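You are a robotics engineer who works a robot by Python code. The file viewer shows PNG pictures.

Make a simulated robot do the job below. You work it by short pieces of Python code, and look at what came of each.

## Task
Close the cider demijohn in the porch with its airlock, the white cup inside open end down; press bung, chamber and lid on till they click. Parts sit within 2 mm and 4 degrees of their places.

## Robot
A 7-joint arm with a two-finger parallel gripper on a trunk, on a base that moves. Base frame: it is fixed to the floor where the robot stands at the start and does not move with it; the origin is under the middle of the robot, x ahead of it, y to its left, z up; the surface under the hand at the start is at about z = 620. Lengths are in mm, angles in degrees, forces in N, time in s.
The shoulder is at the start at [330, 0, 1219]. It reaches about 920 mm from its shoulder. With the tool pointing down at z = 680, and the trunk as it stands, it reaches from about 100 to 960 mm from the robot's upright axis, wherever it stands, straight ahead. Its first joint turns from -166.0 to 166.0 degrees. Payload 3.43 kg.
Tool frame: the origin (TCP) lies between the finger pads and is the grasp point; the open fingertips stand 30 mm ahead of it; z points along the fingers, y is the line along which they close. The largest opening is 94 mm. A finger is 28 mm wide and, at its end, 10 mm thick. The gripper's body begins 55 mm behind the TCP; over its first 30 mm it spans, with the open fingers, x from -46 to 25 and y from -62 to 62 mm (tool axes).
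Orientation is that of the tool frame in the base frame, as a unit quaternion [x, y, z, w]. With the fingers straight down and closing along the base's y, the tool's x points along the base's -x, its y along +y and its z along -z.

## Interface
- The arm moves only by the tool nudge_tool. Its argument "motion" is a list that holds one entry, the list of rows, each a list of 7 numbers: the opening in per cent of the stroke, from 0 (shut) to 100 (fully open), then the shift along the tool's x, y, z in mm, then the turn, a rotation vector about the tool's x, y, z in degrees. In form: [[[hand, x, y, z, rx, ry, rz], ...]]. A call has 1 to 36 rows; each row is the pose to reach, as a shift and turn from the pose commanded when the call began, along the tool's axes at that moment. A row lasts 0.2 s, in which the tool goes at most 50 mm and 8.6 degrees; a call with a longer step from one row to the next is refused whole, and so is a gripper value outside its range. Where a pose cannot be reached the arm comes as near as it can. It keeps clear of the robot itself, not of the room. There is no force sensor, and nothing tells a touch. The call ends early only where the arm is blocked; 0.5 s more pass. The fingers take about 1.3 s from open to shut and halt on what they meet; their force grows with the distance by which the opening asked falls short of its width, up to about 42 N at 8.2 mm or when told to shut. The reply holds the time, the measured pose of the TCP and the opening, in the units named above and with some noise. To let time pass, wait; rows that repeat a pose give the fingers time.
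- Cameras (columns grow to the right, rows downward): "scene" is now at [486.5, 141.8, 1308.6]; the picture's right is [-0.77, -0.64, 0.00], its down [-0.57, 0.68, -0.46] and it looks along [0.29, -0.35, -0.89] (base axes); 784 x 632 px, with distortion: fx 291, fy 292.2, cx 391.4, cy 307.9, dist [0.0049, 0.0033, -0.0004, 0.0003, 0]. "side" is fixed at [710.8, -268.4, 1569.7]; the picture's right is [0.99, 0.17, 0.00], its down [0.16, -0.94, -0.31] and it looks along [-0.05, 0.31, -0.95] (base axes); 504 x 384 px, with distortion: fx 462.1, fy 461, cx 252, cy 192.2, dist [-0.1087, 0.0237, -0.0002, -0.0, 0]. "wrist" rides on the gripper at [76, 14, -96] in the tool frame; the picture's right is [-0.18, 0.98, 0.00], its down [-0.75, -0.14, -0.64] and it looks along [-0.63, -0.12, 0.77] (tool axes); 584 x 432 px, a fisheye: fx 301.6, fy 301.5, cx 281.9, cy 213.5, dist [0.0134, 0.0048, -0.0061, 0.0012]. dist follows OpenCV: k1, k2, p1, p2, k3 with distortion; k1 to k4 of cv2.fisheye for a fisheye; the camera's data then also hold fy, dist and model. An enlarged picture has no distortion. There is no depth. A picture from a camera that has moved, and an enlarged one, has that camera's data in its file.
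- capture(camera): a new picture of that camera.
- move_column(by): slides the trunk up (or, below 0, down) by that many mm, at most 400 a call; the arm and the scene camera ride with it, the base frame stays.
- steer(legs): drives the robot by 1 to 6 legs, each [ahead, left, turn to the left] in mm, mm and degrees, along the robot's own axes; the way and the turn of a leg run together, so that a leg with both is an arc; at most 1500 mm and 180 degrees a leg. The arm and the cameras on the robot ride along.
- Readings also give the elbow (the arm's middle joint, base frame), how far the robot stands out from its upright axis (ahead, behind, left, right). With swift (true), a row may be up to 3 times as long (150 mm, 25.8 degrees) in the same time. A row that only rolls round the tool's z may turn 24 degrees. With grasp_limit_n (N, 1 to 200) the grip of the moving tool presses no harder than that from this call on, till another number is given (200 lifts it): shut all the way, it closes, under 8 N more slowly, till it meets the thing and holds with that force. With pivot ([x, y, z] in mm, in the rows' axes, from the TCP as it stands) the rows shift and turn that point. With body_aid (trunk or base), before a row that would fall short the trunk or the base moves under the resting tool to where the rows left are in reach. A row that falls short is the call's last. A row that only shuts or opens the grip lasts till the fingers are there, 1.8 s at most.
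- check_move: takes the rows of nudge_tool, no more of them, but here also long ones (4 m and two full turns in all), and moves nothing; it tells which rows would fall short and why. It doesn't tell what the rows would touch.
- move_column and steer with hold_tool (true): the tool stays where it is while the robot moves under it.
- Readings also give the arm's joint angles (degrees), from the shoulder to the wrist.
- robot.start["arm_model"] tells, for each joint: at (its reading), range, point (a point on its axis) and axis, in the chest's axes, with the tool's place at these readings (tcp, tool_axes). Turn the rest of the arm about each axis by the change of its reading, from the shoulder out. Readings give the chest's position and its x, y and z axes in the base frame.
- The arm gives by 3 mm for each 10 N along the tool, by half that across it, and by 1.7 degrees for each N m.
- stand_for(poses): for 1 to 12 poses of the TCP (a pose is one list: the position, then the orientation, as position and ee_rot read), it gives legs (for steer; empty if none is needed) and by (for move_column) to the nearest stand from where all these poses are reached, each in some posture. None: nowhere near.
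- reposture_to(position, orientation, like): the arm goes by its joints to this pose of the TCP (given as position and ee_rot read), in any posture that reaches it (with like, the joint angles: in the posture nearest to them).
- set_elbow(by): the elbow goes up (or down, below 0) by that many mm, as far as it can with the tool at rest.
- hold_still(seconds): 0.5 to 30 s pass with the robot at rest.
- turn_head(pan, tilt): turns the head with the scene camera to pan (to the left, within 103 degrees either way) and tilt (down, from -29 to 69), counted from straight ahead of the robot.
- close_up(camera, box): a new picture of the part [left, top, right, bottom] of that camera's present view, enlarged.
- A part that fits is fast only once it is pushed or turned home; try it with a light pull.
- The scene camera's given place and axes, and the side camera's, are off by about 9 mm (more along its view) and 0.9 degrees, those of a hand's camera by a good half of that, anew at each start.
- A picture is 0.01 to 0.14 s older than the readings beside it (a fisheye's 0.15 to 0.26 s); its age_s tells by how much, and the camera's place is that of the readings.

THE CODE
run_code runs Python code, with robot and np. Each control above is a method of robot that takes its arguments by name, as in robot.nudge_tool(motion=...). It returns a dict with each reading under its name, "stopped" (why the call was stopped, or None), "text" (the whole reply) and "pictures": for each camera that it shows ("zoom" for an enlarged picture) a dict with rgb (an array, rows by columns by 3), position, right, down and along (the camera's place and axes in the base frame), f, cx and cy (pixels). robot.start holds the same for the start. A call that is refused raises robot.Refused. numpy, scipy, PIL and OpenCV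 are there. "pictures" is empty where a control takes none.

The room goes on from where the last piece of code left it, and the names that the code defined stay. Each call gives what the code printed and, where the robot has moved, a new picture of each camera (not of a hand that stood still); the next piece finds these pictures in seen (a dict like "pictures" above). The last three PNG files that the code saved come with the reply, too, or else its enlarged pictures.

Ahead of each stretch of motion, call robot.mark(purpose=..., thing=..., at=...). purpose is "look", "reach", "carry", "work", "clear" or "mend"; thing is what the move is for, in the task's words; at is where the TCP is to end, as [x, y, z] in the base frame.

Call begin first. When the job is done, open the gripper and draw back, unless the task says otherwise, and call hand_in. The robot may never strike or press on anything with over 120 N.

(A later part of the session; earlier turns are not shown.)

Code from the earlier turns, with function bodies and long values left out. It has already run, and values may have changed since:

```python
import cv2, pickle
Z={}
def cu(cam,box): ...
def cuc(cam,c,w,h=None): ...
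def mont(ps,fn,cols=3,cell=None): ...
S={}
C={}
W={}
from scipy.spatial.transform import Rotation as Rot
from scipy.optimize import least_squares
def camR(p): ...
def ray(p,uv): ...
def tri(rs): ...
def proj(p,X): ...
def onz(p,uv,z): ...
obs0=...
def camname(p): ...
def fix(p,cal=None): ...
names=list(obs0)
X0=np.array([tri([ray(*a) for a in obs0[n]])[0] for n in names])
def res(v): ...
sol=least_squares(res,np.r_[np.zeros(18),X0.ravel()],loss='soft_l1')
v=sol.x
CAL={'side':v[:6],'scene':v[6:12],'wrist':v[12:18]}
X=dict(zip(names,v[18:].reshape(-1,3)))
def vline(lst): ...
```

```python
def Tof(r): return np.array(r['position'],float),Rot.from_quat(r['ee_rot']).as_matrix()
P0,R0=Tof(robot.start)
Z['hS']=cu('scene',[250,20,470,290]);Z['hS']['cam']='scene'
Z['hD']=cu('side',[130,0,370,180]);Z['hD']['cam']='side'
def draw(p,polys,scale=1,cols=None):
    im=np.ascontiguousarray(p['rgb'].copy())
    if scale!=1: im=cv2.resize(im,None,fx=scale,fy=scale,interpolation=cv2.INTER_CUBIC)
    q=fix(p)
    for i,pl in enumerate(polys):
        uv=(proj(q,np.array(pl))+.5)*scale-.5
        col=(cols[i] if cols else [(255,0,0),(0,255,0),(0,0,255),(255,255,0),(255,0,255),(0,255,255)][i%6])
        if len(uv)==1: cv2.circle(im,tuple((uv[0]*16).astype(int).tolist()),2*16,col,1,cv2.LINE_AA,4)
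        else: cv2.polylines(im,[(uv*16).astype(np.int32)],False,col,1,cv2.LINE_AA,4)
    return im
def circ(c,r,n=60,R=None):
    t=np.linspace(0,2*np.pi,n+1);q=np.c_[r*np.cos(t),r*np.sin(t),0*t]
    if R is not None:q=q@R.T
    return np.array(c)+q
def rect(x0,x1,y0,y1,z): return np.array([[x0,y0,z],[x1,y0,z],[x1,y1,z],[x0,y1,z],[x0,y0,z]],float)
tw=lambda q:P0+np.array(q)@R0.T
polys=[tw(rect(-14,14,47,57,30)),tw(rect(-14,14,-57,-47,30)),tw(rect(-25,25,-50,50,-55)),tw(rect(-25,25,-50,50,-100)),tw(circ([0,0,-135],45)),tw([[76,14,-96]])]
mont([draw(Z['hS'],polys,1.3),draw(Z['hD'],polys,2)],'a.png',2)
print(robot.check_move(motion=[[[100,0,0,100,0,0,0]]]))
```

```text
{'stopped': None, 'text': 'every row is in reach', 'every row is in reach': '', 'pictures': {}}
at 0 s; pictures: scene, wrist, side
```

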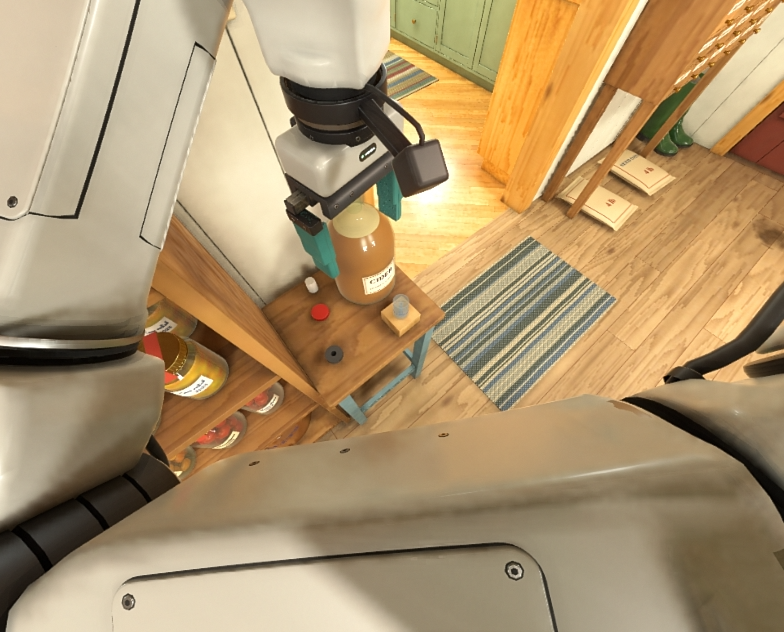

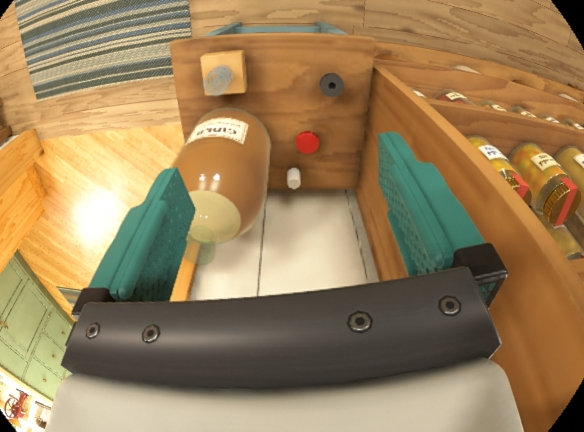

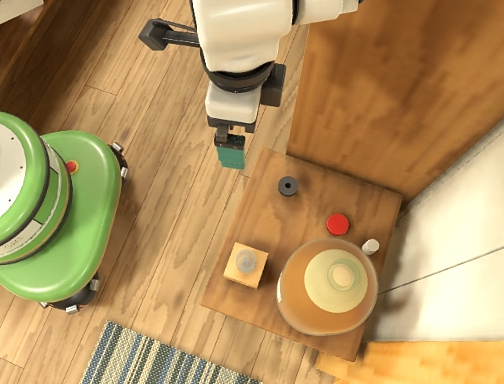

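View /workdir/runs/start0/a.png

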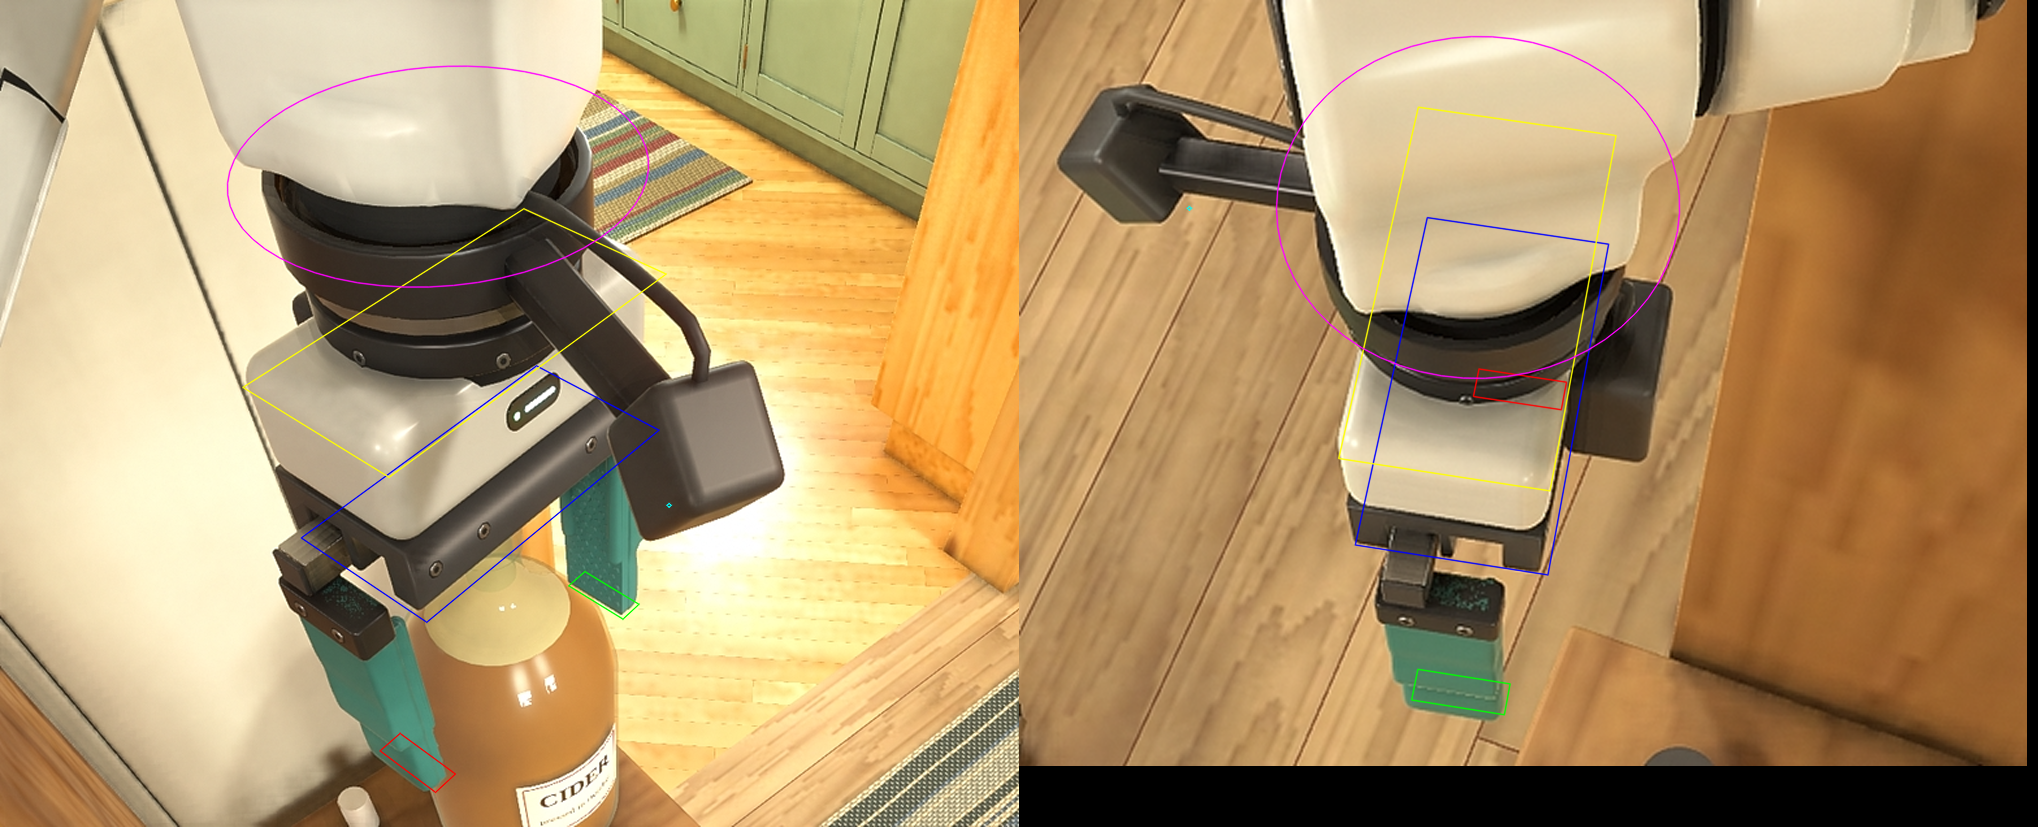

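```python
AM=robot.start['arm_model']
q0=np.array(AM['at']);AX=np.array(AM['axis']);AX/=np.linalg.norm(AX,axis=1)[:,None];PT=np.array(AM['point']);LIM=np.array(AM['range'])
TCP0=np.array(AM['tcp']);TA0=np.array(AM['tool_axes']).T
CH=np.array(robot.start['chest position'])
def fk_all(q,ch=None):
    ch=CH if ch is None else ch
    R=np.eye(3);t=np.zeros(3);out=[]
    for i in range(7):
        Ri=Rot.from_rotvec(AX[i]*np.radians(q[i]-q0[i])).as_matrix()
        t=t+R@(PT[i]-Ri@PT[i]);R=R@Ri;out.append((R.copy(),t+ch))
    return out
def fk(q,ch=None):
    R,t=fk_all(q,ch)[-1];return R@TCP0+t,R@TA0
def Rtool(yaw,pitch=0):
    # yaw about base z; pitch>0 leans the hand back to the camera side (fingers point forward)
    return Rot.from_euler('z',yaw,degrees=True).as_matrix()@Rot.from_euler('y',-pitch,degrees=True).as_matrix()@np.diag([-1.,1,-1])
def ik(P,R,qs,fixj=None,val=None,ch=None):
    def f(q):
        p,r=fk(q,ch);e=np.r_[p-P,np.degrees(Rot.from_matrix(r@R.T).as_rotvec())*5,(q-qs)*.01]
        if fixj is not None:e=np.r_[e,(q[fixj]-val)*3]
        return e
    s=least_squares(f,np.clip(qs,LIM[:,0]+.01,LIM[:,1]-.01),bounds=(LIM[:,0],LIM[:,1]))
    return s.x,np.linalg.norm(s.fun[:6])
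# wrist geometry
print('FK',fk(q0))
Wp=PT[5]; a5=AX[4]; a6=AX[5]
A=np.c_[a5,-a6]; s=np.linalg.lstsq(A,Wp-PT[4],rcond=None)[0]; Wf=PT[4]+a5*s[0]; print('forearm end',Wf,s)
A=np.c_[AX[3],-a5]; s=np.linalg.lstsq(A,PT[4]-PT[3],rcond=None)[0]; Ef=PT[4]+a5*s[1]; print('forearm start',Ef,s,PT[3]+AX[3]*s[0])
def seg(a,b,n): return np.linspace(a,b,n)
SPH=[(2,seg(PT[1],PT[3],8),65),(3,seg(PT[3],Ef,3),65),(4,seg(Ef,Wf,10),52),(5,seg(Wp,Wp+a6*-65,4),48),(5,seg(Wp,Wp+[0,0,-70],4),44)]
U=np.array([np.cos(np.radians(-10.2)),np.sin(np.radians(-10.2)),0]);V=np.array([-U[1],U[0],0])
DJ=np.array([825.4,-153.4])
def sdf(Xs,top=1000):
    u=Xs@U;v=Xs@V
    du=682-u;dv=272-v
    sh=np.where((du>0)&(dv>0),np.hypot(du,dv),np.maximum(du,dv))
    wall=988-u
    r=np.linalg.norm(Xs[:,:2]-DJ,axis=1)
    prof=np.array([[88,620],[88,810],[80,835],[55,868],[26,890],[26,top],[0,top]],float)
    Q=np.c_[r,Xs[:,2]];dj=np.full(len(Xs),1e9)
    for a,b in zip(prof[:-1],prof[1:]):
        t=np.clip(((Q-a)@(b-a))/((b-a)@(b-a)),0,1);dj=np.minimum(dj,np.linalg.norm(Q-a-t[:,None]*(b-a),axis=1))
    ins=(r<np.interp(Xs[:,2],prof[1:-1,1],prof[1:-1,0]))&(Xs[:,2]<top);dj=np.where(ins,-dj,dj)
    return sh,wall,dj
def boxpts(x0,x1,y0,y1,z0,z1): return np.array([[x,y,z] for x in np.linspace(x0,x1,4) for y in np.linspace(y0,y1,5) for z in np.linspace(z0,z1,4)])
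def handpts(w):
    return np.r_[boxpts(-25,25,-48,48,-108,-55),boxpts(-46,-25,-25,25,-110,-60),boxpts(65,108,-8,38,-135,-80),boxpts(-16,16,-w/2-16,w/2+16,-65,-35),boxpts(-14,14,-w/2-13,w/2+13,-35,30)]
def clear_arm(q,top=1000,ch=None):
    F=fk_all(q,ch);m=np.full(3,1e9)
    for j,pts,r in SPH:
        R,t=F[j];m=np.minimum(m,[a.min()-r for a in sdf(pts@R.T+t,top)])
    return m
def clear_hand(P,R,w,top=1000): return np.array([a.min() for a in sdf(P+handpts(w)@R.T,top)])
def elbow(q,ch=None):
    R,t=fk_all(q,ch)[3];return R@PT[3]+t
print(elbow(q0),clear_arm(q0),clear_hand(P0,R0,94))
KEY={'bung':([734.5,60,672],60),'ch':([676,-121,725],60),'ins':([825,-153,953],40),'insH':([825,-153,1065],40),'lid':([851,0,652],66),'cup':([922.5,-40,680],45)}
for n,(P,w) in KEY.items():
    print(n,'hand',[(y,clear_hand(np.array(P,float),Rtool(y),w).round().tolist()) for y in (-40,-25,-10,5)])
    qs=q0.copy()
    for j3 in (70,90,110,130,145):
        q,e=ik(np.array(P,float),Rtool(-10),qs,2,j3);qs=q
        print('   ',q.round(),round(e,1),elbow(q).round(),clear_arm(q).round())
```

```text
FK (array([ 653.5,  -11.1, 1076.8]), array([[-1.,  0.,  0.],
       [ 0.,  1.,  0.],
       [-0.,  0., -1.]]))
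forearm end [384.8   13.21  62.6 ] [223.66 -64.57]
forearm start [273.6  289.42 -77.28] [   0.03 -105.31] [238.81 275.39 -77.33]
[ 567.4  275.2 1141.9] [  4.52 236.18 245.36] [106.44 290.95 156.93]
bung hand [(-40, [19.0, 223.0, 92.0]), (-25, [30.0, 225.0, 93.0]), (-10, [35.0, 230.0, 90.0]), (5, [30.0, 225.0, 91.0])]
    [-71.  19.  70.  91. -18. -97.  10.] 0.0 [404. 112. 872.] [-33. 228. 100.]
    [-72.  36.  90.  87. -36. -88.  -7.] 0.0 [433. 195. 920.] [-38. 216. 100.]
    [-63.  57. 110.  84. -57. -70. -23.] 0.0 [ 501.  254. 1008.] [-45. 198. 100.]
    [-50.  75. 130.  83. -76. -50. -34.] 0.0 [ 577.  249. 1097.] [-54. 188. 100.]
    [-39.  84. 145.  82. -90. -35. -36.] 0.0 [ 625.  214. 1147.] [-58. 186. 100.]
ch hand [(-40, [198.0, 249.0, 13.0]), (-25, [219.0, 250.0, 15.0]), (-10, [223.0, 255.0, 19.0]), (5, [219.0, 250.0, 14.0])]
    [ -58.    3.   70.  109.   -3. -111.   -3.] 0.0 [376.  10. 850.] [155. 246.  33.]
    [ -83.   -3.   90.  111.    3. -111.    4.] 0.0 [364. -22. 849.] [155. 253.  33.]
    [-102.   -1.  110.  110.    1. -111.    2.] 0.0 [367. -12. 849.] [155. 252.  33.]
    [-121.   -1.  130.  110.    1. -111.    2.] 0.0 [368. -10. 849.] [155. 251.  33.]
    [-136.   -1.  145.  110.    0. -111.    1.] 0.0 [368.  -9. 849.] [155. 251.  33.]
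ins hand [(-40, [190.0, 97.0, -22.0]), (-25, [212.0, 98.0, -22.0]), (-10, [228.0, 103.0, -22.0]), (5, [224.0, 98.0, -22.0])]
    [ -26.   66.   70.   86.  -64. -107.  -42.] 0.0 [ 653.  119. 1080.] [-26.  54.  44.]
    [-28.  82.  90.  85. -82. -89. -47.] 0.0 [ 670.  139. 1167.] [-46.  50.  44.]
    [ -25.   98.  110.   85. -100.  -71.  -47.] 0.0 [ 678.  125. 1259.] [-54.  50.  44.]
    [ -18.  111.  130.   87. -119.  -55.  -41.] 0.0 [ 674.   84. 1333.] [-13.  55.  44.]
    [ -11.  119.  145.   89. -135.  -45.  -33.] 0.0 [ 666.   46. 1372.] [32. 62. 44.]
insH hand [(-40, [190.0, 97.0, 35.0]), (-25, [212.0, 98.0, 35.0]), (-10, [228.0, 103.0, 35.0]), (5, [224.0, 98.0, 35.0])]
    [ -25.   80.   70.   86.  -78. -109.  -47.] 0.0 [ 676.  125. 1171.] [-53.  50. 156.]
    [-28.  97.  90.  85. -97. -91. -48.] 0.0 [ 672.  139. 1263.] [-47.  49. 156.]
    [ -26.  113.  110.   86. -115.  -73.  -43.] 0.0 [ 656.  120. 1351.] [-30.  53. 156.]
    [ -20.  124.  129.   88. -132.  -61.  -34.] 4.2 [ 640.   80. 1408.] [ 10.  57. 153.]
    [ -14.  124.  137.   83. -140.  -60.  -28.] 28.0 [ 648.   55. 1404.] [ 28.  40. 139.]
lid hand [(-40, [35.0, 98.0, 14.0]), (-25, [57.0, 100.0, 15.0]), (-10, [72.0, 104.0, 19.0]), (5, [68.0, 100.0, 16.0])]
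    [-36.  43.  70.  56. -41. -77.  -6.] 0.0 [560. 127. 957.] [-11.  92.  24.]
    [-37.  53.  90.  53. -59. -69. -13.] 0.0 [587. 146. 994.] [-31.  84.  24.]
    [-34.  62. 110.  52. -78. -58. -17.] 0.0 [ 617.  149. 1036.] [-44.  80.  24.]
    [-28.  71. 130.  52. -99. -47. -17.] 0.0 [ 644.  136. 1076.] [-44.  80.  24.]
    [ -23.   76.  145.   53. -118.  -39.  -14.] 0.0 [ 662.  118. 1102.] [-35.  83.  24.]
cup hand [(-40, [61.0, 21.0, 14.0]), (-25, [84.0, 22.0, 9.0]), (-10, [100.0, 27.0, 7.0]), (5, [95.0, 22.0, 9.0])]
    [-18.  55.  70.  31. -55. -70.  -3.] 0.0 [ 637.   61. 1019.] [20. 18. 18.]
    [-18.  60.  90.  29. -75. -64.  -5.] 0.0 [ 647.   62. 1036.] [13. 16. 18.]
    [-17.  65. 110.  29. -95. -59.  -5.] 0.0 [ 656.   60. 1052.] [ 8. 15. 18.]
    [ -14.   70.  130.   30. -116.  -53.   -4.] 0.0 [ 665.   56. 1069.] [ 6. 17. 18.]
    [ -12.   73.  145.   32. -133.  -49.   -2.] 0.0 [ 672.   50. 1083.] [13. 19. 18.]
at 0 s; pictures: none, as the robot has not moved
```

```python
for dz in (0,):
  ch=CH+[0,0,dz]
  for n,(P,w) in KEY.items():
    print(n,dz)
    qs=np.array([0,30,0,90,0,-100,0.])
    for j3 in (20,0,-20,-40,-60,-80,-100,-120,-140):
        q,e=ik(np.array(P,float),Rtool(-10),qs,2,j3,ch);qs=q
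        print('   ',q.round(),round(e,1),elbow(q,ch).round(),clear_arm(q,ch=ch).round())
# how high is the shelf seen
o,d=ray(fix(Z['sideC']),(357,52));t=(155-o[1])/d[1];print(o+d*t)
o,d=ray(fix(Z['wristA']),(565,584));t=(721-o[0])/d[0];print(o+d*t)
```

```text
bung 0
    [ -35.    7.   20.   94.   -2. -100.   25.] 0.0 [399.  34. 855.] [-27. 228. 100.]
    [ -18.    6.    0.   95.   -0. -100.   28.] 0.0 [400.  22. 854.] [-26. 228. 100.]
    [   1.    6.  -20.   95.    2. -100.   30.] 0.0 [401.  12. 854.] [-25. 228. 100.]
    [  19.    6.  -40.   95.    4. -100.   32.] 0.0 [403.  -0. 854.] [-24. 228. 100.]
    [  36.    8.  -60.   96.    7. -100.   35.] 0.0 [406. -16. 855.] [-21. 228. 100.]
    [ 51.  13. -80.  97.  13. -99.  41.] 0.0 [413. -47. 859.] [-16. 228. 100.]
    [  58.   26. -100.  100.   26.  -95.   55.] 0.0 [ 443. -117.  884.] [ -1. 228. 100.]
    [  50.   54. -120.  103.   46.  -75.   80.] 0.0 [ 540. -200.  986.] [ 27. 228. 100.]
    [  33.   78. -140.  105.   58.  -48.  101.] 0.0 [ 641. -173. 1112.] [ 35. 228.  85.]
ch 0
    [ -11.    1.   20.  110.   -0. -111.    1.] 0.0 [370.  -5. 849.] [155. 250.  33.]
    [   9.    1.    0.  110.   -0. -111.    1.] 0.0 [369.  -7. 849.] [155. 251.  33.]
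    [  29.    1.  -20.  110.    0. -111.    1.] 0.0 [369.  -8. 849.] [155. 251.  33.]
    [  49.    1.  -40.  110.    0. -111.    1.] 0.0 [368.  -9. 849.] [155. 251.  33.]
    [  68.    1.  -60.  110.    1. -111.    2.] 0.0 [368. -11. 849.] [155. 252.  33.]
    [  88.    2.  -80.  110.    2. -111.    3.] 0.0 [366. -15. 849.] [155. 253.  33.]
    [ 103.    8. -100.  112.    8. -110.   10.] 0.0 [355. -50. 851.] [156. 253.  33.]
    [  87.   52. -120.  118.   43.  -87.   53.] 0.0 [ 376. -279.  976.] [185. 253.  33.]
    [  65.   83. -140.  119.   53.  -53.   80.] 0.0 [ 502. -322. 1146.] [215. 253.  33.]
ins 0
    [ -11.   44.   31.   86.  -30. -115.  -19.] 65.5 [606.  35. 973.] [74. 58. 12.]
    [   6.   34.    5.   92.   -8. -115.   -4.] 91.1 [566. -27. 933.] [147.  86. -12.]
    [  27.   33.  -23.   97.   13. -115.   10.] 93.6 [540. -93. 927.] [168.  89. -14.]
    [  52.   48.  -56.  101.   49. -115.   34.] 55.3 [ 531. -208.  985.] [196.  82.  25.]
    [  58.   56.  -68.  106.   60. -115.   44.] 16.5 [ 525. -249. 1023.] [188.  95.  42.]
    [  63.   67.  -80.  109.   70. -106.   51.] 0.0 [ 519. -288. 1078.] [184. 101.  44.]
    [  64.   90. -100.  109.   87.  -81.   56.] 0.0 [ 527. -316. 1214.] [189. 101.  44.]
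    [  56.  111. -120.  109.  103.  -56.   54.] 0.0 [ 555. -273. 1335.] [187. 101.  44.]
    [  42.  124. -140.  108.  122.  -39.   44.] 0.0 [ 587. -199. 1401.] [178. 101.  44.]
insH 0
    [ -19.   63.   46.   85.  -57. -115.  -35.] 68.5 [ 662.   86. 1076.] [ -9.  45. 139.]
    [  -9.   54.   27.   82.  -38. -115.  -22.] 118.9 [ 647.   35. 1028.] [ 50.  37. 107.]
    [  57.   66.  -57.  107.   76. -115.   48.] 64.6 [ 543. -276. 1088.] [222.  94. 160.]
    [  59.   70.  -62.  109.   80. -115.   52.] 35.6 [ 540. -288. 1112.] [208. 101. 162.]
    [  60.   74.  -67.  109.   81. -115.   54.] 10.2 [ 540. -293. 1129.] [194. 101. 158.]
    [  63.   88.  -80.  110.   91. -100.   56.] 0.0 [ 527. -316. 1211.] [189. 101. 156.]
    [  63.  111. -100.  109.  108.  -74.   52.] 0.0 [ 520. -293. 1349.] [185. 101. 156.]
    [  55.  124. -116.  106.  121.  -60.   44.] 9.6 [ 536. -242. 1413.] [179.  93. 149.]
    [  47.  124. -126.   98.  129.  -59.   37.] 43.4 [ 569. -213. 1409.] [176.  61. 127.]
lid 0
    [-19.  27.  20.  62.  -9. -88.  11.] 0.0 [522.  52. 905.] [  6. 102.  24.]
    [ -7.  25.   0.  64.  -0. -89.  17.] 0.0 [517.  23. 899.] [  8. 102.  24.]
    [  5.  25. -20.  66.   8. -90.  23.] 0.0 [515.  -5. 897.] [ 10. 102.  24.]
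    [ 18.  26. -40.  68.  16. -89.  29.] 0.0 [516. -35. 899.] [ 13. 102.  24.]
    [ 29.  30. -60.  70.  26. -87.  36.] 0.0 [522. -70. 908.] [ 17. 102.  24.]
    [ 37.  38. -80.  73.  37. -82.  45.] 0.0 [ 536. -111.  930.] [ 23. 102.  24.]
    [  40.   50. -100.   75.   52.  -73.   55.] 0.0 [ 567. -151.  975.] [ 32. 102.  24.]
    [  35.   65. -120.   77.   68.  -58.   65.] 0.0 [ 614. -164. 1045.] [ 42. 102.  24.]
    [  25.   78. -140.   78.   85.  -39.   71.] 0.0 [ 662. -130. 1114.] [ 48. 102.  24.]
cup 0
    [ -9.  43.  20.  39. -14. -81.   7.] 0.0 [607.  33. 974.] [32. 25. 18.]
    [ -2.  41.   0.  42.  -0. -83.  12.] 0.0 [598.  11. 962.] [33. 25. 18.]
    [  6.  40. -20.  46.  13. -84.  18.] 0.0 [592. -15. 956.] [35. 25. 18.]
    [ 15.  41. -40.  49.  25. -83.  25.] 0.0 [590. -44. 957.] [37. 25. 18.]
    [ 23.  44. -60.  52.  38. -81.  31.] 0.0 [593. -75. 967.] [41. 25. 18.]
    [ 28.  51. -80.  55.  52. -75.  38.] 0.0 [ 603. -106.  990.] [45. 25. 18.]
    [  30.   60. -100.   57.   68.  -67.   45.] 0.0 [ 622. -127. 1028.] [50. 25. 18.]
    [  27.   70. -120.   59.   87.  -55.   48.] 0.0 [ 649. -125. 1077.] [53. 25. 16.]
    [  19.   79. -140.   58.  111.  -42.   45.] 0.0 [ 676.  -91. 1119.] [51. 25. 18.]
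[ 720.09  155.   1049.72]
[ 721.    160.07 1112.97]
at 0 s; pictures: none, as the robot has not moved
```

```python
Rb=Rtool(-10)
Qb,e=ik(np.array([728,55,770.]),Rb,np.array([50,54,-120,103,46,-75,80.]),2,-115);print(Qb,e,elbow(Qb),clear_arm(Qb))
def pathinfo(qs,n=12,w=94,top=921,pr=False):
    L=0;mn=np.full(3,1e9);ang=0;prev=None;low=1e9;dev=0
    for a,b in zip(qs[:-1],qs[1:]):
        pa,pb=fk(a)[0],fk(b)[0]
        for t in np.linspace(0,1,n):
            q=a+(b-a)*t;p,R=fk(q)
            c=np.minimum(clear_arm(q,top),clear_hand(p,R,w,top));mn=np.minimum(mn,c)
            if prev is not None:L+=np.linalg.norm(p-prev[0]);ang+=np.degrees(Rot.from_matrix(R@prev[1].T).magnitude())
            prev=(p,R);low=min(low,(p+handpts(w)@R.T)[:,2].min())
            if pr:print(p.round(),R[:,2].round(2),elbow(q).round(),c.round())
    return L,ang,mn,low
from scipy.optimize import minimize
def cost(q1):
    L,ang,mn,low=pathinfo([q0,q1,Qb],n=7)
    return L+2*ang+10*max(0,4-mn[0])+10*max(0,50-mn[2])+10*max(0,735-low)+20*np.sum(np.maximum(0,LIM[:,0]+3-q1))+20*np.sum(np.maximum(0,q1-LIM[:,1]+3))
import time;t0=time.time()
s=minimize(cost,np.array([0,-5,0,115,0,-108,10.]),method='Powell',options=dict(maxfev=900,xtol=.5,ftol=1e-3))
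print(s.x,s.fun,time.time()-t0);print(pathinfo([q0,s.x,Qb],n=9,pr=True))
```

```text
[  52.5    61.72 -115.    118.68   53.34  -84.33   84.46] 0.0005704757598132296 [ 549.67 -232.87 1029.81] [ 38.87 233.23 121.56]
[  42.81   22.17  -74.72  116.93  -16.4  -111.98  -27.47] 1507.8753028682522 71.07936549186707
[ 654.  -11. 1077.] [ 0.  0. -1.] [ 567.  275. 1142.] [  5. 236. 197.]
[ 700.  -79. 1135.] [ 0.26 -0.25 -0.93] [ 610.  218. 1109.] [ -1. 240. 214.]
[ 732. -122. 1195.] [ 0.42 -0.48 -0.77] [ 635.  155. 1076.] [-16. 216. 233.]
[ 761. -135. 1234.] [ 0.51 -0.62 -0.59] [ 642.   92. 1040.] [ -2. 181. 225.]
[ 794. -127. 1238.] [ 0.57 -0.68 -0.46] [ 631.   33. 1004.] [ 36. 151. 167.]
[ 826. -109. 1197.] [ 0.61 -0.67 -0.42] [604. -17. 969.] [ 14. 120. 130.]
[ 845.  -86. 1114.] [ 0.62 -0.62 -0.49] [563. -54. 935.] [  1.  94. 124.]
[ 838.  -57. 1006.] [ 0.57 -0.54 -0.63] [514. -74. 905.] [-9. 96. 72.]
[800. -13. 893.] [ 0.45 -0.42 -0.79] [462. -75. 880.] [-13. 134.  50.]
[800. -13. 893.] [ 0.45 -0.42 -0.79] [462. -75. 880.] [-13. 134.  50.]
[819.  15. 892.] [ 0.5  -0.32 -0.8 ] [480. -95. 892.] [-15. 121.  71.]
[828.  41. 886.] [ 0.52 -0.22 -0.83] [ 496. -116.  907.] [-15. 117.  83.]
[829.  63. 874.] [ 0.5  -0.13 -0.86] [ 509. -136.  923.] [-12. 122.  89.]
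[822.  79. 857.] [ 0.44 -0.06 -0.89] [ 521. -157.  941.] [ -9. 135.  92.]
[807.  86. 836.] [ 0.36 -0.02 -0.93] [ 531. -177.  961.] [-16. 157.  91.]
[786.  85. 814.] [ 0.26  0.01 -0.97] [ 540. -196.  983.] [-13. 186.  92.]
[759.  74. 791.] [ 0.13  0.01 -0.99] [ 546. -215. 1006.] [  1. 212.  87.]
[728.  55. 770.] [ 0.  0. -1.] [ 550. -233. 1030.] [ 26. 233.  83.]
(np.float64(896.2183325008001), np.float64(208.40003964609087), array([-15.95,  94.1 ,  50.21]), np.float64(739.9994704204524))
at 0 s; pictures: none, as the robot has not moved
```

```python
KK=[np.array([[0,-a[2],a[1]],[a[2],0,-a[0]],[-a[1],a[0],0]]) for a in AX]
def fkv(Q):
    N=len(Q);R=np.tile(np.eye(3),(N,1,1));t=np.zeros((N,3));out=[]
    for i in range(7):
        th=np.radians(Q[:,i]-q0[i])[:,None,None]
        Ri=np.eye(3)+np.sin(th)*KK[i]+(1-np.cos(th))*(KK[i]@KK[i])
        t=t+np.einsum('nij,nj->ni',R,PT[i]-Ri@PT[i]);R=R@Ri;out.append((R,t+CH))
    return out
HP=np.array([[x,y,z] for x in(-25,25) for y in(-62,62) for z in(-100,-50)]+[[0,y,30] for y in(-57,57)]+[[-46,0,-80],[108,14,-110],[85,14,-80]],float)
def pv(qs,n=9,top=921):
    Q=np.concatenate([np.linspace(a,b,n) for a,b in zip(qs[:-1],qs[1:])]);F=fkv(Q)
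    R,t=F[-1];P=R@TCP0+t;RT=R@TA0
    pts=[];rad=[]
    for j,p,r in SPH[1:]:
        Rj,tj=F[j];pts.append(np.einsum('nij,kj->nki',Rj,p)+tj[:,None]);rad+=[r]*len(p)
    H=np.einsum('nij,kj->nki',RT,HP)+P[:,None];pts.append(H);rad+=[0]*len(HP)
    pts=np.concatenate(pts,1);d=[(a.reshape(len(Q),-1)-rad).min(1) for a in sdf(pts.reshape(-1,3),top)]
    L=np.linalg.norm(np.diff(P,axis=0),axis=1).sum()
    ang=np.degrees(np.arccos(np.clip((np.einsum('nij,nij->n',RT[1:],RT[:-1])-1)/2,-1,1))).sum()
    return P,RT,np.array(d).T,L,ang,H[:,:,2].min()
def cost(v,end):
    qs=[q0]+list(v.reshape(-1,7))+[end]
    P,RT,d,L,ang,low=pv(qs)
    qq=v.reshape(-1,7)
    return L+2*ang+10*np.maximum(0,np.minimum(40,4+12*np.arange(len(d)))-d[:,0]).max()+10*max(0,50-d[:,2].min())+10*max(0,740-low)+20*np.sum(np.maximum(0,LIM[:,0]+3-qq))+20*np.sum(np.maximum(0,qq-LIM[:,1]+3))
Qe,e=ik(np.array([690,30,790.]),Rb,Qb,2,-110);print(Qe,e,elbow(Qe),clear_arm(Qe))
t0=time.time()
for init in ([0,-10,0,125,0,-110,0],[[-75,15,85,120,-15,-110,-10],[70,10,-80,118,10,-110,20]]):
    s=minimize(cost,np.array(init,float).ravel(),args=(Qe,),method='Nelder-Mead',options=dict(maxfev=4000,adaptive=True,initial_simplex=np.array(init,float).ravel()+np.r_[np.zeros((1,np.size(init))),np.eye(np.size(init))*8]))
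    P,RT,d,L,ang,low=pv([q0]+list(s.x.reshape(-1,7))+[Qe],n=6)
    print(s.x.reshape(-1,7).round(),s.fun,L,ang,low,time.time()-t0);print(np.c_[P,RT[:,:,2]*100,d].round())
```

```text
[  67.19   43.85 -110.    126.6    42.11 -103.89   71.83] 0.004173406051810012 [ 456.94 -214.99  943.07] [ 69.18 266.2  129.18]
[[   0.   17.   -2.  127.  -23. -112.   17.]] 1292.9097538695066 772.4457750017102 131.28719152060802 760.0015191901906 2.3580663204193115
[[ 654.  -11. 1077.    0.    0. -100.    5.  236.  208.]
 [ 698.  -82. 1097.   23.  -24.  -94.    6.  237.  190.]
 [ 734. -129. 1114.   38.  -43.  -82.   14.  212.  165.]
 [ 763. -150. 1106.   47.  -50.  -72.   51.  172.  151.]
 [ 783. -146. 1058.   52.  -47.  -72.   89.  152.  107.]
 [ 780. -120.  973.   49.  -35.  -80.   85.  163.   50.]
 [ 780. -120.  973.   49.  -35.  -80.   85.  163.   50.]
 [ 830.  -56. 1006.   63.  -19.  -75.   52.  130.   60.]
 [ 850.    3. 1011.   65.   -4.  -76.   27.  130.   99.]
 [ 837.   44.  970.   56.    4.  -83.   17.  152.  113.]
 [ 788.   54.  888.   34.    5.  -94.   19.  205.   79.]
 [ 690.   30.  790.   -0.    0. -100.   58.  266.   87.]]
[[ -82.   -0.   75.  142.   -1. -112.   11.]
 [ 101.    0. -112.  133.   -3. -112.   15.]] 504.0551240999815 313.6671404628172 71.4822799105589 758.0434135479969 11.660605907440186
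[[ 654.  -11. 1077.    0.    0. -100.    5.  236.  208.]
 [ 671.   -9. 1011.   13.   -8.  -99.   19.  256.  165.]
 [ 684.  -14.  961.   26.  -12.  -96.   40.  281.  128.]
 [ 696.  -21.  928.   38.  -11.  -92.   62.  287.   95.]
 [ 704.  -24.  911.   47.   -5.  -88.   87.  274.   73.]
 [ 706.  -22.  905.   49.    5.  -87.  108.  268.   65.]
 [ 706.  -22.  905.   49.    5.  -87.  108.  268.   65.]
 [ 707.  -18.  895.   46.    4.  -88.  105.  269.   61.]
 [ 708.  -15.  886.   44.    4.  -90.  100.  269.   59.]
 [ 710.  -12.  876.   41.    3.  -91.   93.  270.   58.]
 [ 710.  -10.  867.   39.    2.  -92.   86.  271.   57.]
 [ 710.   -7.  857.   36.    2.  -93.   80.  272.   56.]
 [ 710.   -7.  857.   36.    2.  -93.   80.  272.   56.]
 [ 706.   10.  834.   31.    5.  -95.   77.  274.   69.]
 [ 700.   22.  814.   23.    7.  -97.   66.  275.   84.]
 [ 694.   29.  799.   16.    7.  -99.   61.  275.   85.]
 [ 690.   31.  791.    7.    5. -100.   59.  273.   86.]
 [ 690.   30.  790.   -0.    0. -100.   58.  266.   87.]]
at 0 s; pictures: none, as the robot has not moved
```

```python
from scipy.ndimage import map_coordinates,gaussian_filter
def edgepts(p,c,r,win=4,arc=(0,360),n=72,sig=1.0,R=None,minmag=2.0):
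    q=fix(p);t=np.radians(np.linspace(arc[0],arc[1],n,endpoint=False))
    e=np.c_[np.cos(t),np.sin(t),0*t];tn=np.c_[-np.sin(t),np.cos(t),0*t]
    if R is not None:e=e@R.T;tn=tn@R.T
    a=proj(q,c+r*e);b=proj(q,c+r*e+.05*tn);tt=b-a;tt/=np.linalg.norm(tt,axis=1)[:,None];nn=np.c_[-tt[:,1],tt[:,0]]
    im=gaussian_filter(p['rgb'].astype(float),(sig,sig,0));s=np.arange(-win-1,win+1.01,.25);out=[]
    for ai,ni,ti in zip(a,nn,tt):
        if not(3<ai[0]<im.shape[1]-3 and 3<ai[1]<im.shape[0]-3):continue
        pr=0
        for k in(-1.5,0,1.5):
            xy=ai+s[:,None]*ni+k*ti
            pr=pr+np.stack([map_coordinates(im[:,:,ch],[xy[:,1],xy[:,0]],order=1,mode='nearest') for ch in range(3)],1)/3
        g=np.linalg.norm(pr[4:]-pr[:-4],axis=1);ss=s[2:-2];i=np.argmax(g)
        if g[i]>minmag and 0<i<len(g)-1: out.append(ai+ss[i]*ni)
    return np.array(out)
def circres(p,uv,c,r,cal=None,R=None):
    q=fix(p,cal);o=q['position'];D=np.c_[(uv[:,0]-q['cx'])/q['f'],(uv[:,1]-q['cy'])/q['f'],np.ones(len(uv))]@camR(q).T
    nz=np.array([0,0,1.]) if R is None else R[:,2]
    Xp=o+D*(((c-o)@nz)/(D@nz))[:,None];d=Xp-c;rr=np.linalg.norm(d,axis=1);e=d/rr[:,None]
    near=c+e*r;a=proj(q,near);b=proj(q,near+.05*np.cross(nz,e));tt=b-a;tt/=np.linalg.norm(tt,axis=1)[:,None]
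    dv=uv-a;return (dv[:,0]*-tt[:,1]+dv[:,1]*tt[:,0])
def fitc(p,c,r,free='xyr',wins=(5,3,2),**kw):
    c=np.array(c,float);v=np.r_[c,r];idx=['xyzr'.index(k) for k in free]
    for w in wins:
        uv=edgepts(p,v[:3],v[3],w,**kw)
        def f(x):
            vv=v.copy();vv[idx]=x;return circres(p,uv,vv[:3],vv[3],R=kw.get('R'))
        s=least_squares(f,v[idx],loss='cauchy',f_scale=.7);v[idx]=s.x
    ok=np.abs(s.fun)<1.2
    return v,uv[ok],(int(ok.sum()),len(uv),round(float(np.std(s.fun[ok])),2))
for n,r in(('bung',20.2),('lid',23),('cup',12.7)):
    for D in(S,C,W):
        v,uv,i=fitc(D[n],X[n],r);print(n,D[n]['cam'],v,i)
for D in(S,C,W):
    v,uv,i=fitc(D['ch'],X['chtop'],19);print('ch',v,i)
b=X['bung'];l=X['lid'];c=X['cup'];h=X['chtop']
dn=lambda a,d:a-np.array([0,0,d])
ov={'bung':[circ(b,20.2),circ(dn(b,9),20.2),circ(b,6)],'lid':[circ(l,23),circ(dn(l,10),23.5)],'cup':[circ(c,12.7),circ(dn(c,40),12.7)],'ch':[circ(h,19),circ(h,16.5),circ(dn(h,60),19)]}
crop=lambda im:im[im.shape[0]//2-200:im.shape[0]//2+200,im.shape[1]//2-200:im.shape[1]//2+200]
mont([crop(draw(D[n],ov[n],s)) for D,s in((S,1.5),(C,1.2),(W,1.2)) for n in ov],'a.png',4)
```

```text
bung side [734.48  60.23 649.17  21.12] (69, 70, 0.21)
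bung scene [734.7   60.21 649.17  21.13] (67, 68, 0.17)
bung wrist [734.55  59.66 649.17  21.11] (63, 63, 0.21)
lid side [850.79  -0.29 630.14  22.95] (72, 72, 0.4)
lid scene [851.29  -0.4  630.14  23.01] (69, 72, 0.62)
lid wrist [851.23  -0.54 630.14  22.97] (68, 70, 0.54)
cup side [922.08 -40.19 659.78  12.36] (55, 64, 0.45)
cup scene [922.63 -39.99 659.78  12.11] (56, 62, 0.31)
cup wrist [922.4  -40.35 659.78  12.1 ] (56, 63, 0.36)
ch [ 676.29 -121.14  720.21   19.05] (64, 68, 0.25)
ch [ 676.74 -120.66  720.21   19.17] (68, 69, 0.21)
ch [ 676.47 -121.16  720.21   19.06] (61, 63, 0.27)
at 0 s; pictures: a.png
```

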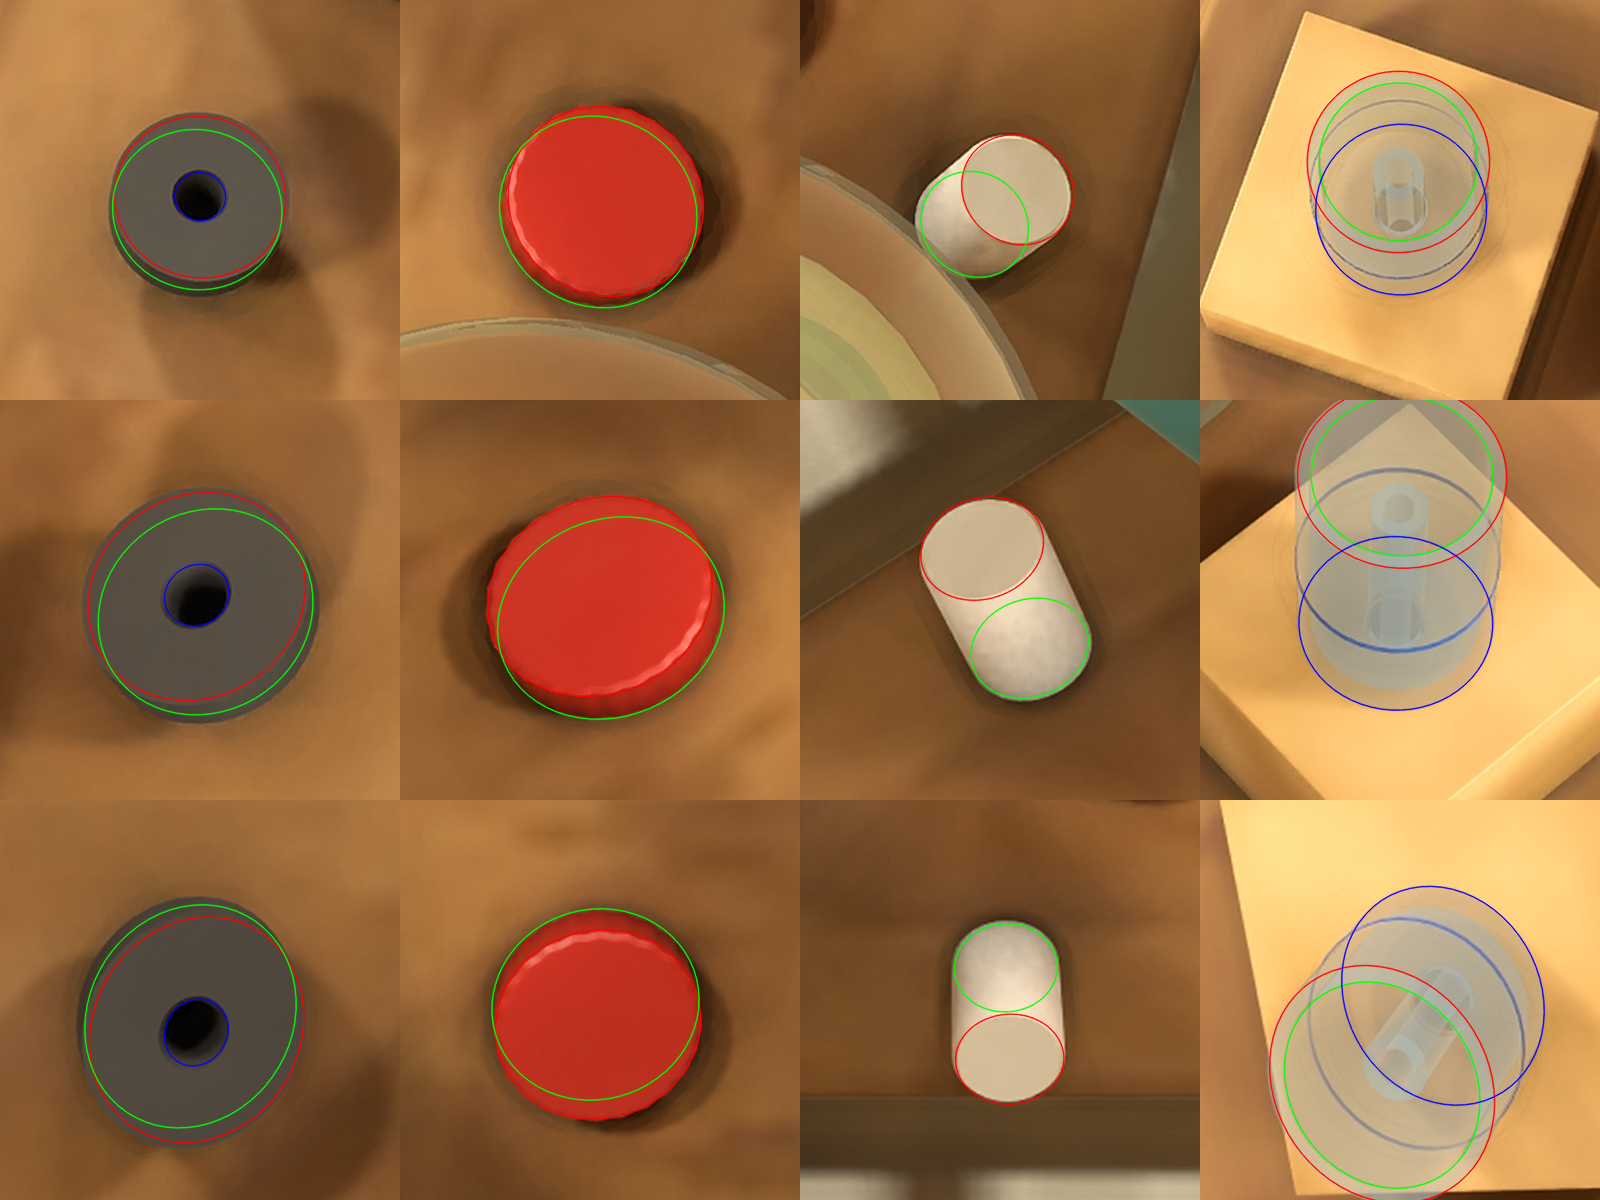

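```python
for i in range(4):
    r=robot.capture(camera='wrist');print({k:v for k,v in r.items() if k not in('pictures','text')},r['pictures']['wrist']['position'],r['pictures']['wrist']['along']*1000)
def enh(im,lo=1,hi=99):
    im=im.astype(float);a=np.percentile(im,lo,axis=(0,1));b=np.percentile(im,hi,axis=(0,1));return np.clip((im-a)/(b-a)*255,0,255).astype(np.uint8)
FL=cuc('wrist',(178,190),80);FR=cuc('wrist',(392,150),80);FL['cam']=FR['cam']='wrist'
polys=[tw(rect(-14,14,47,57,30)),tw(rect(-14,14,-57,-47,30)),tw([[14,47,30],[14,47,-20]]),tw([[-14,47,30],[-14,47,-20]]),tw([[14,-47,30],[14,-47,-20]]),tw([[-14,-47,30],[-14,-47,-20]])]
n=X['neck']
mont([draw(FL,polys),draw(FR,polys),draw(S['neck'],[circ(n,23.5),circ(n,17)],1.5)[:584,100:684],draw(W['neck'],[circ(n,23.5),circ(n,17)])],'a.png',2)
```

```text
{'stopped': None, 'taken': ''} [ 577.5    3.8 1172.5] [ 632.  -118.1 -765.9]
{'stopped': None, 'taken': ''} [ 577.5    3.8 1172.5] [ 632.  -118.1 -765.9]
{'stopped': None, 'taken': ''} [ 577.5    3.8 1172.5] [ 632.  -118.1 -765.9]
{'stopped': None, 'taken': ''} [ 577.5    3.8 1172.5] [ 632.  -118.1 -765.9]
at 0 s; pictures: a.png
```

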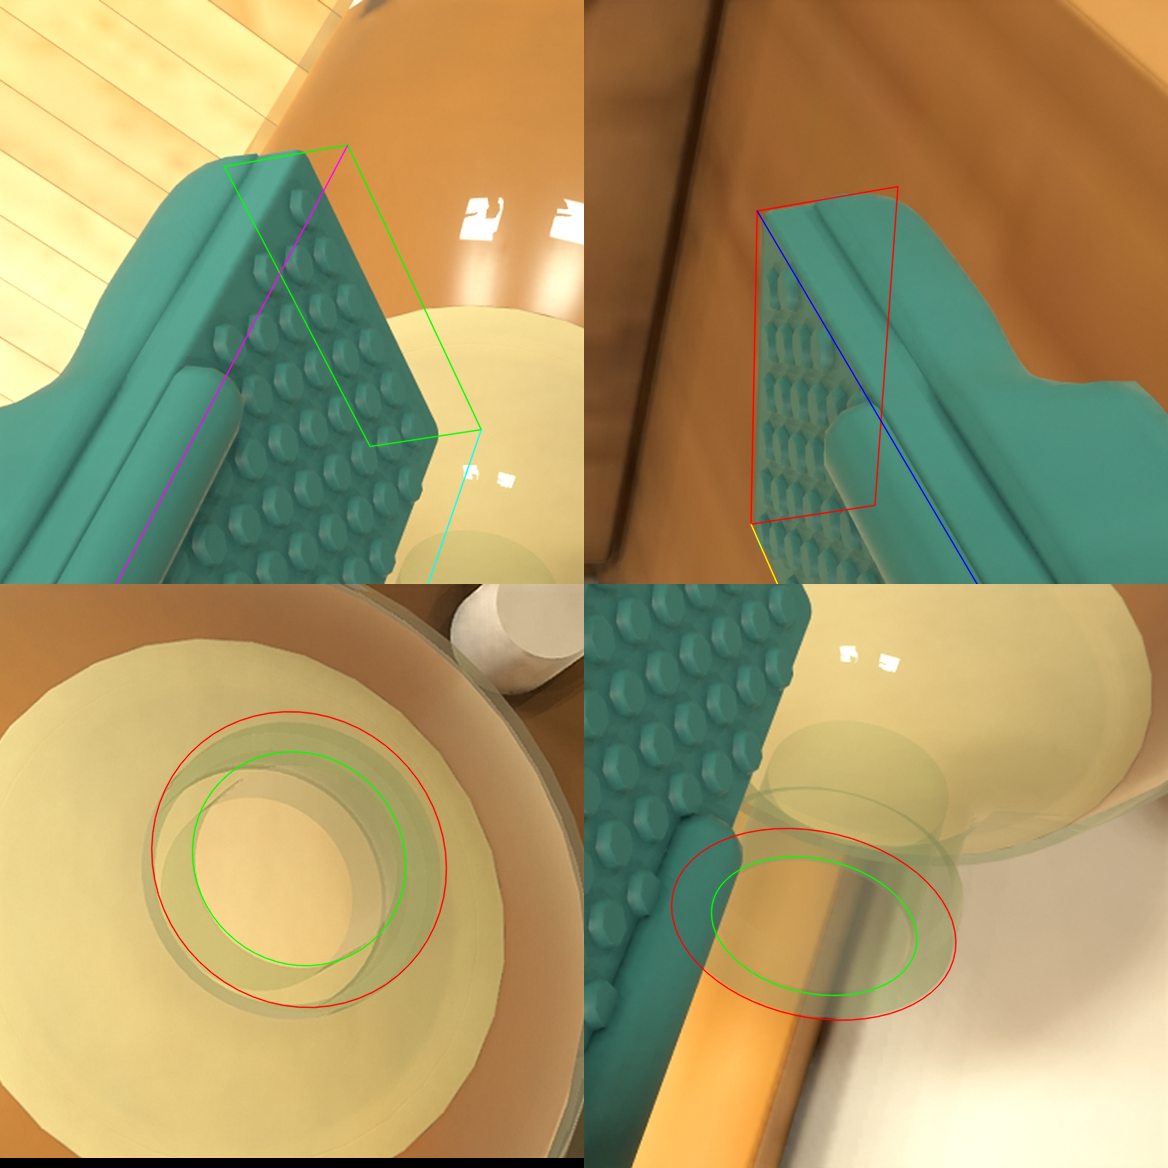

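```python
def cost2(v):
    a=np.r_[v[0],12,v[1:6]];b=np.r_[v[6],12,v[7:12]]
    P,RT,d,L,ang,low=pv([q0,a,b,Qe]);qq=np.array([a,b])
    return L+2*ang+10*np.maximum(0,np.minimum(45,4+12*np.arange(len(d)))-d[:,0]).max()+10*max(0,60-d[:,2].min())+10*max(0,750-low)+20*np.sum(np.maximum(0,LIM[:,0]+6-qq))+20*np.sum(np.maximum(0,qq-LIM[:,1]+6))+20*np.sum(np.maximum(0,qq[:,3]-134))
Qe,e=ik(np.array([705,40,765.]),Rb,Qb,2,-117);print(Qe,e,elbow(Qe),clear_arm(Qe))
init=np.array([-82,90,130,-12,-108,0, 90,-100,128,12,-108,25.])
s=minimize(cost2,init,method='Nelder-Mead',options=dict(maxfev=4000,adaptive=True,initial_simplex=init+np.r_[np.zeros((1,12)),np.eye(12)*8]))
v=s.x;Qa=np.r_[v[0],12,v[1:6]];Qc=np.r_[v[6],12,v[7:12]];print(Qa,Qc,s.fun)
P,RT,d,L,ang,low=pv([q0,Qa,Qc,Qe],n=7);print(L,ang,low);print(np.c_[P,RT[:,:,2]*100,d].round())
print(elbow(Qa),elbow(Qc))
```

```text
[  58.39   58.38 -117.    122.06   49.44  -87.19   82.5 ] 0.0006770488969935942 [ 517.76 -244.2  1010.5 ] [ 58.34 253.21 117.47]
[ -63.57   12.     59.62  134.     -2.02 -109.     13.06] [  82.04   12.   -103.23  125.3    14.32 -109.     48.15] 991.5665759578562
484.46123408357965 93.02589271471493 732.423477818388
[[ 654.  -11. 1077.    0.    0. -100.    5.  236.  208.]
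 [ 683.  -18. 1039.   15.   -8.  -99.   10.  244.  165.]
 [ 710.  -22. 1007.   28.  -12.  -95.   22.  254.  127.]
 [ 733.  -21.  980.   40.  -11.  -91.   35.  248.   97.]
 [ 749.  -13.  954.   49.   -5.  -87.   48.  232.   80.]
 [ 756.    1.  929.   52.    4.  -85.   58.  229.   67.]
 [ 749.   18.  901.   51.   16.  -85.   59.  238.   66.]
 [ 749.   18.  901.   51.   16.  -85.   59.  238.   66.]
 [ 774.   28.  924.   54.   18.  -83.   45.  214.   76.]
 [ 789.   31.  932.   54.   17.  -83.   39.  201.   80.]
 [ 790.   31.  921.   50.   14.  -85.   40.  201.   73.]
 [ 778.   29.  890.   43.   12.  -89.   44.  213.   61.]
 [ 751.   30.  846.   32.   11.  -94.   49.  234.   66.]
 [ 710.   40.  797.   19.   11.  -98.   47.  264.   88.]
 [ 710.   40.  797.   19.   11.  -98.   47.  264.   88.]
 [ 713.   48.  789.   18.   11.  -98.   38.  262.   87.]
 [ 713.   54.  782.   16.   11.  -98.   32.  261.   88.]
 [ 711.   56.  774.   12.   10.  -99.   30.  261.   89.]
 [ 708.   55.  769.    8.    8.  -99.   33.  261.   88.]
 [ 705.   49.  765.    4.    4. -100.   39.  259.   85.]
 [ 705.   40.  765.   -0.   -0. -100.   46.  253.   79.]]
[400.    70.99 860.57] [374.07 -63.25 854.82]
at 0 s; pictures: none, as the robot has not moved
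```

```python
Qa=np.array([-72,12,76,138,-8,-109,5.]);Qc=np.array([88,14,-103,129,14,-109,42.])
P,RT,d,L,ang,low=pv([q0,Qa,Qc,Qe],n=7);print(L,ang,low,d[3:].min(0))
LOG=[]
def show(r):
    LOG.append(r);print({k:r[k] for k in('stopped','time_s','position','ee_rot','width','joint angles','elbow','chest position') if k in r})
def repo(q):
    p,R=fk(q);r=robot.reposture_to(position=p.round(1).tolist(),orientation=Rot.from_matrix(R).as_quat().tolist(),like=[float(x) for x in q]);show(r);print('aim',p,'fk',fk(np.array(r['joint angles']),np.array(r['chest position']))[0]);return r
assert d[3:,0].min()>20 and d[:,2].min()>45
robot.mark(purpose='reach',thing='bung',at=[734.5,60,672])
r=repo(Qa)
```

```text
531.2671279137343 93.50896908234832 735.000186632545 [ 44.29 185.93  23.28]
Traceback (most recent call last):
  File "code14", line 9, in <module>
    assert d[3:,0].min()>20 and d[:,2].min()>45
           ^^^^^^^^^^^^^^^^^^^^^^^^^^^^^^^^^^^^
AssertionError
at 0 s; pictures: none, as the robot has not moved
```

```python
Qa=np.array([-64,12,60,135,-2,-109,13.]);Qc=np.array([83,12,-102,126,14,-109,46.])
P,RT,d,L,ang,low=pv([q0,Qa,Qc,Qe],n=7);print(L,ang,low,d[3:].min(0))
assert d[3:,0].min()>20 and d[:,2].min()>45
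robot.mark(purpose='reach',thing='bung',at=[734.5,60,672])
r=repo(Qa)
```

```text
484.9397237310324 94.61142428346703 733.8403473594371 [ 34.24 199.34  53.79]
{'stopped': None, 'time_s': 2.3, 'position': [748.9, 18.6, 906.2], 'ee_rot': [0.105, 0.953, 0.113, 0.26], 'width': 94.0, 'joint angles': [-71.1, 36.8, 81.0, 131.8, -18.9, -106.4, -15.5], 'elbow': [439.7, 199.7, 924.6], 'chest position': [328.6, -0.2, 1219.4]}
aim [747.72  17.77 906.86] fk [746.47  18.   907.68]
at 2 s; pictures: scene, wrist, side
```

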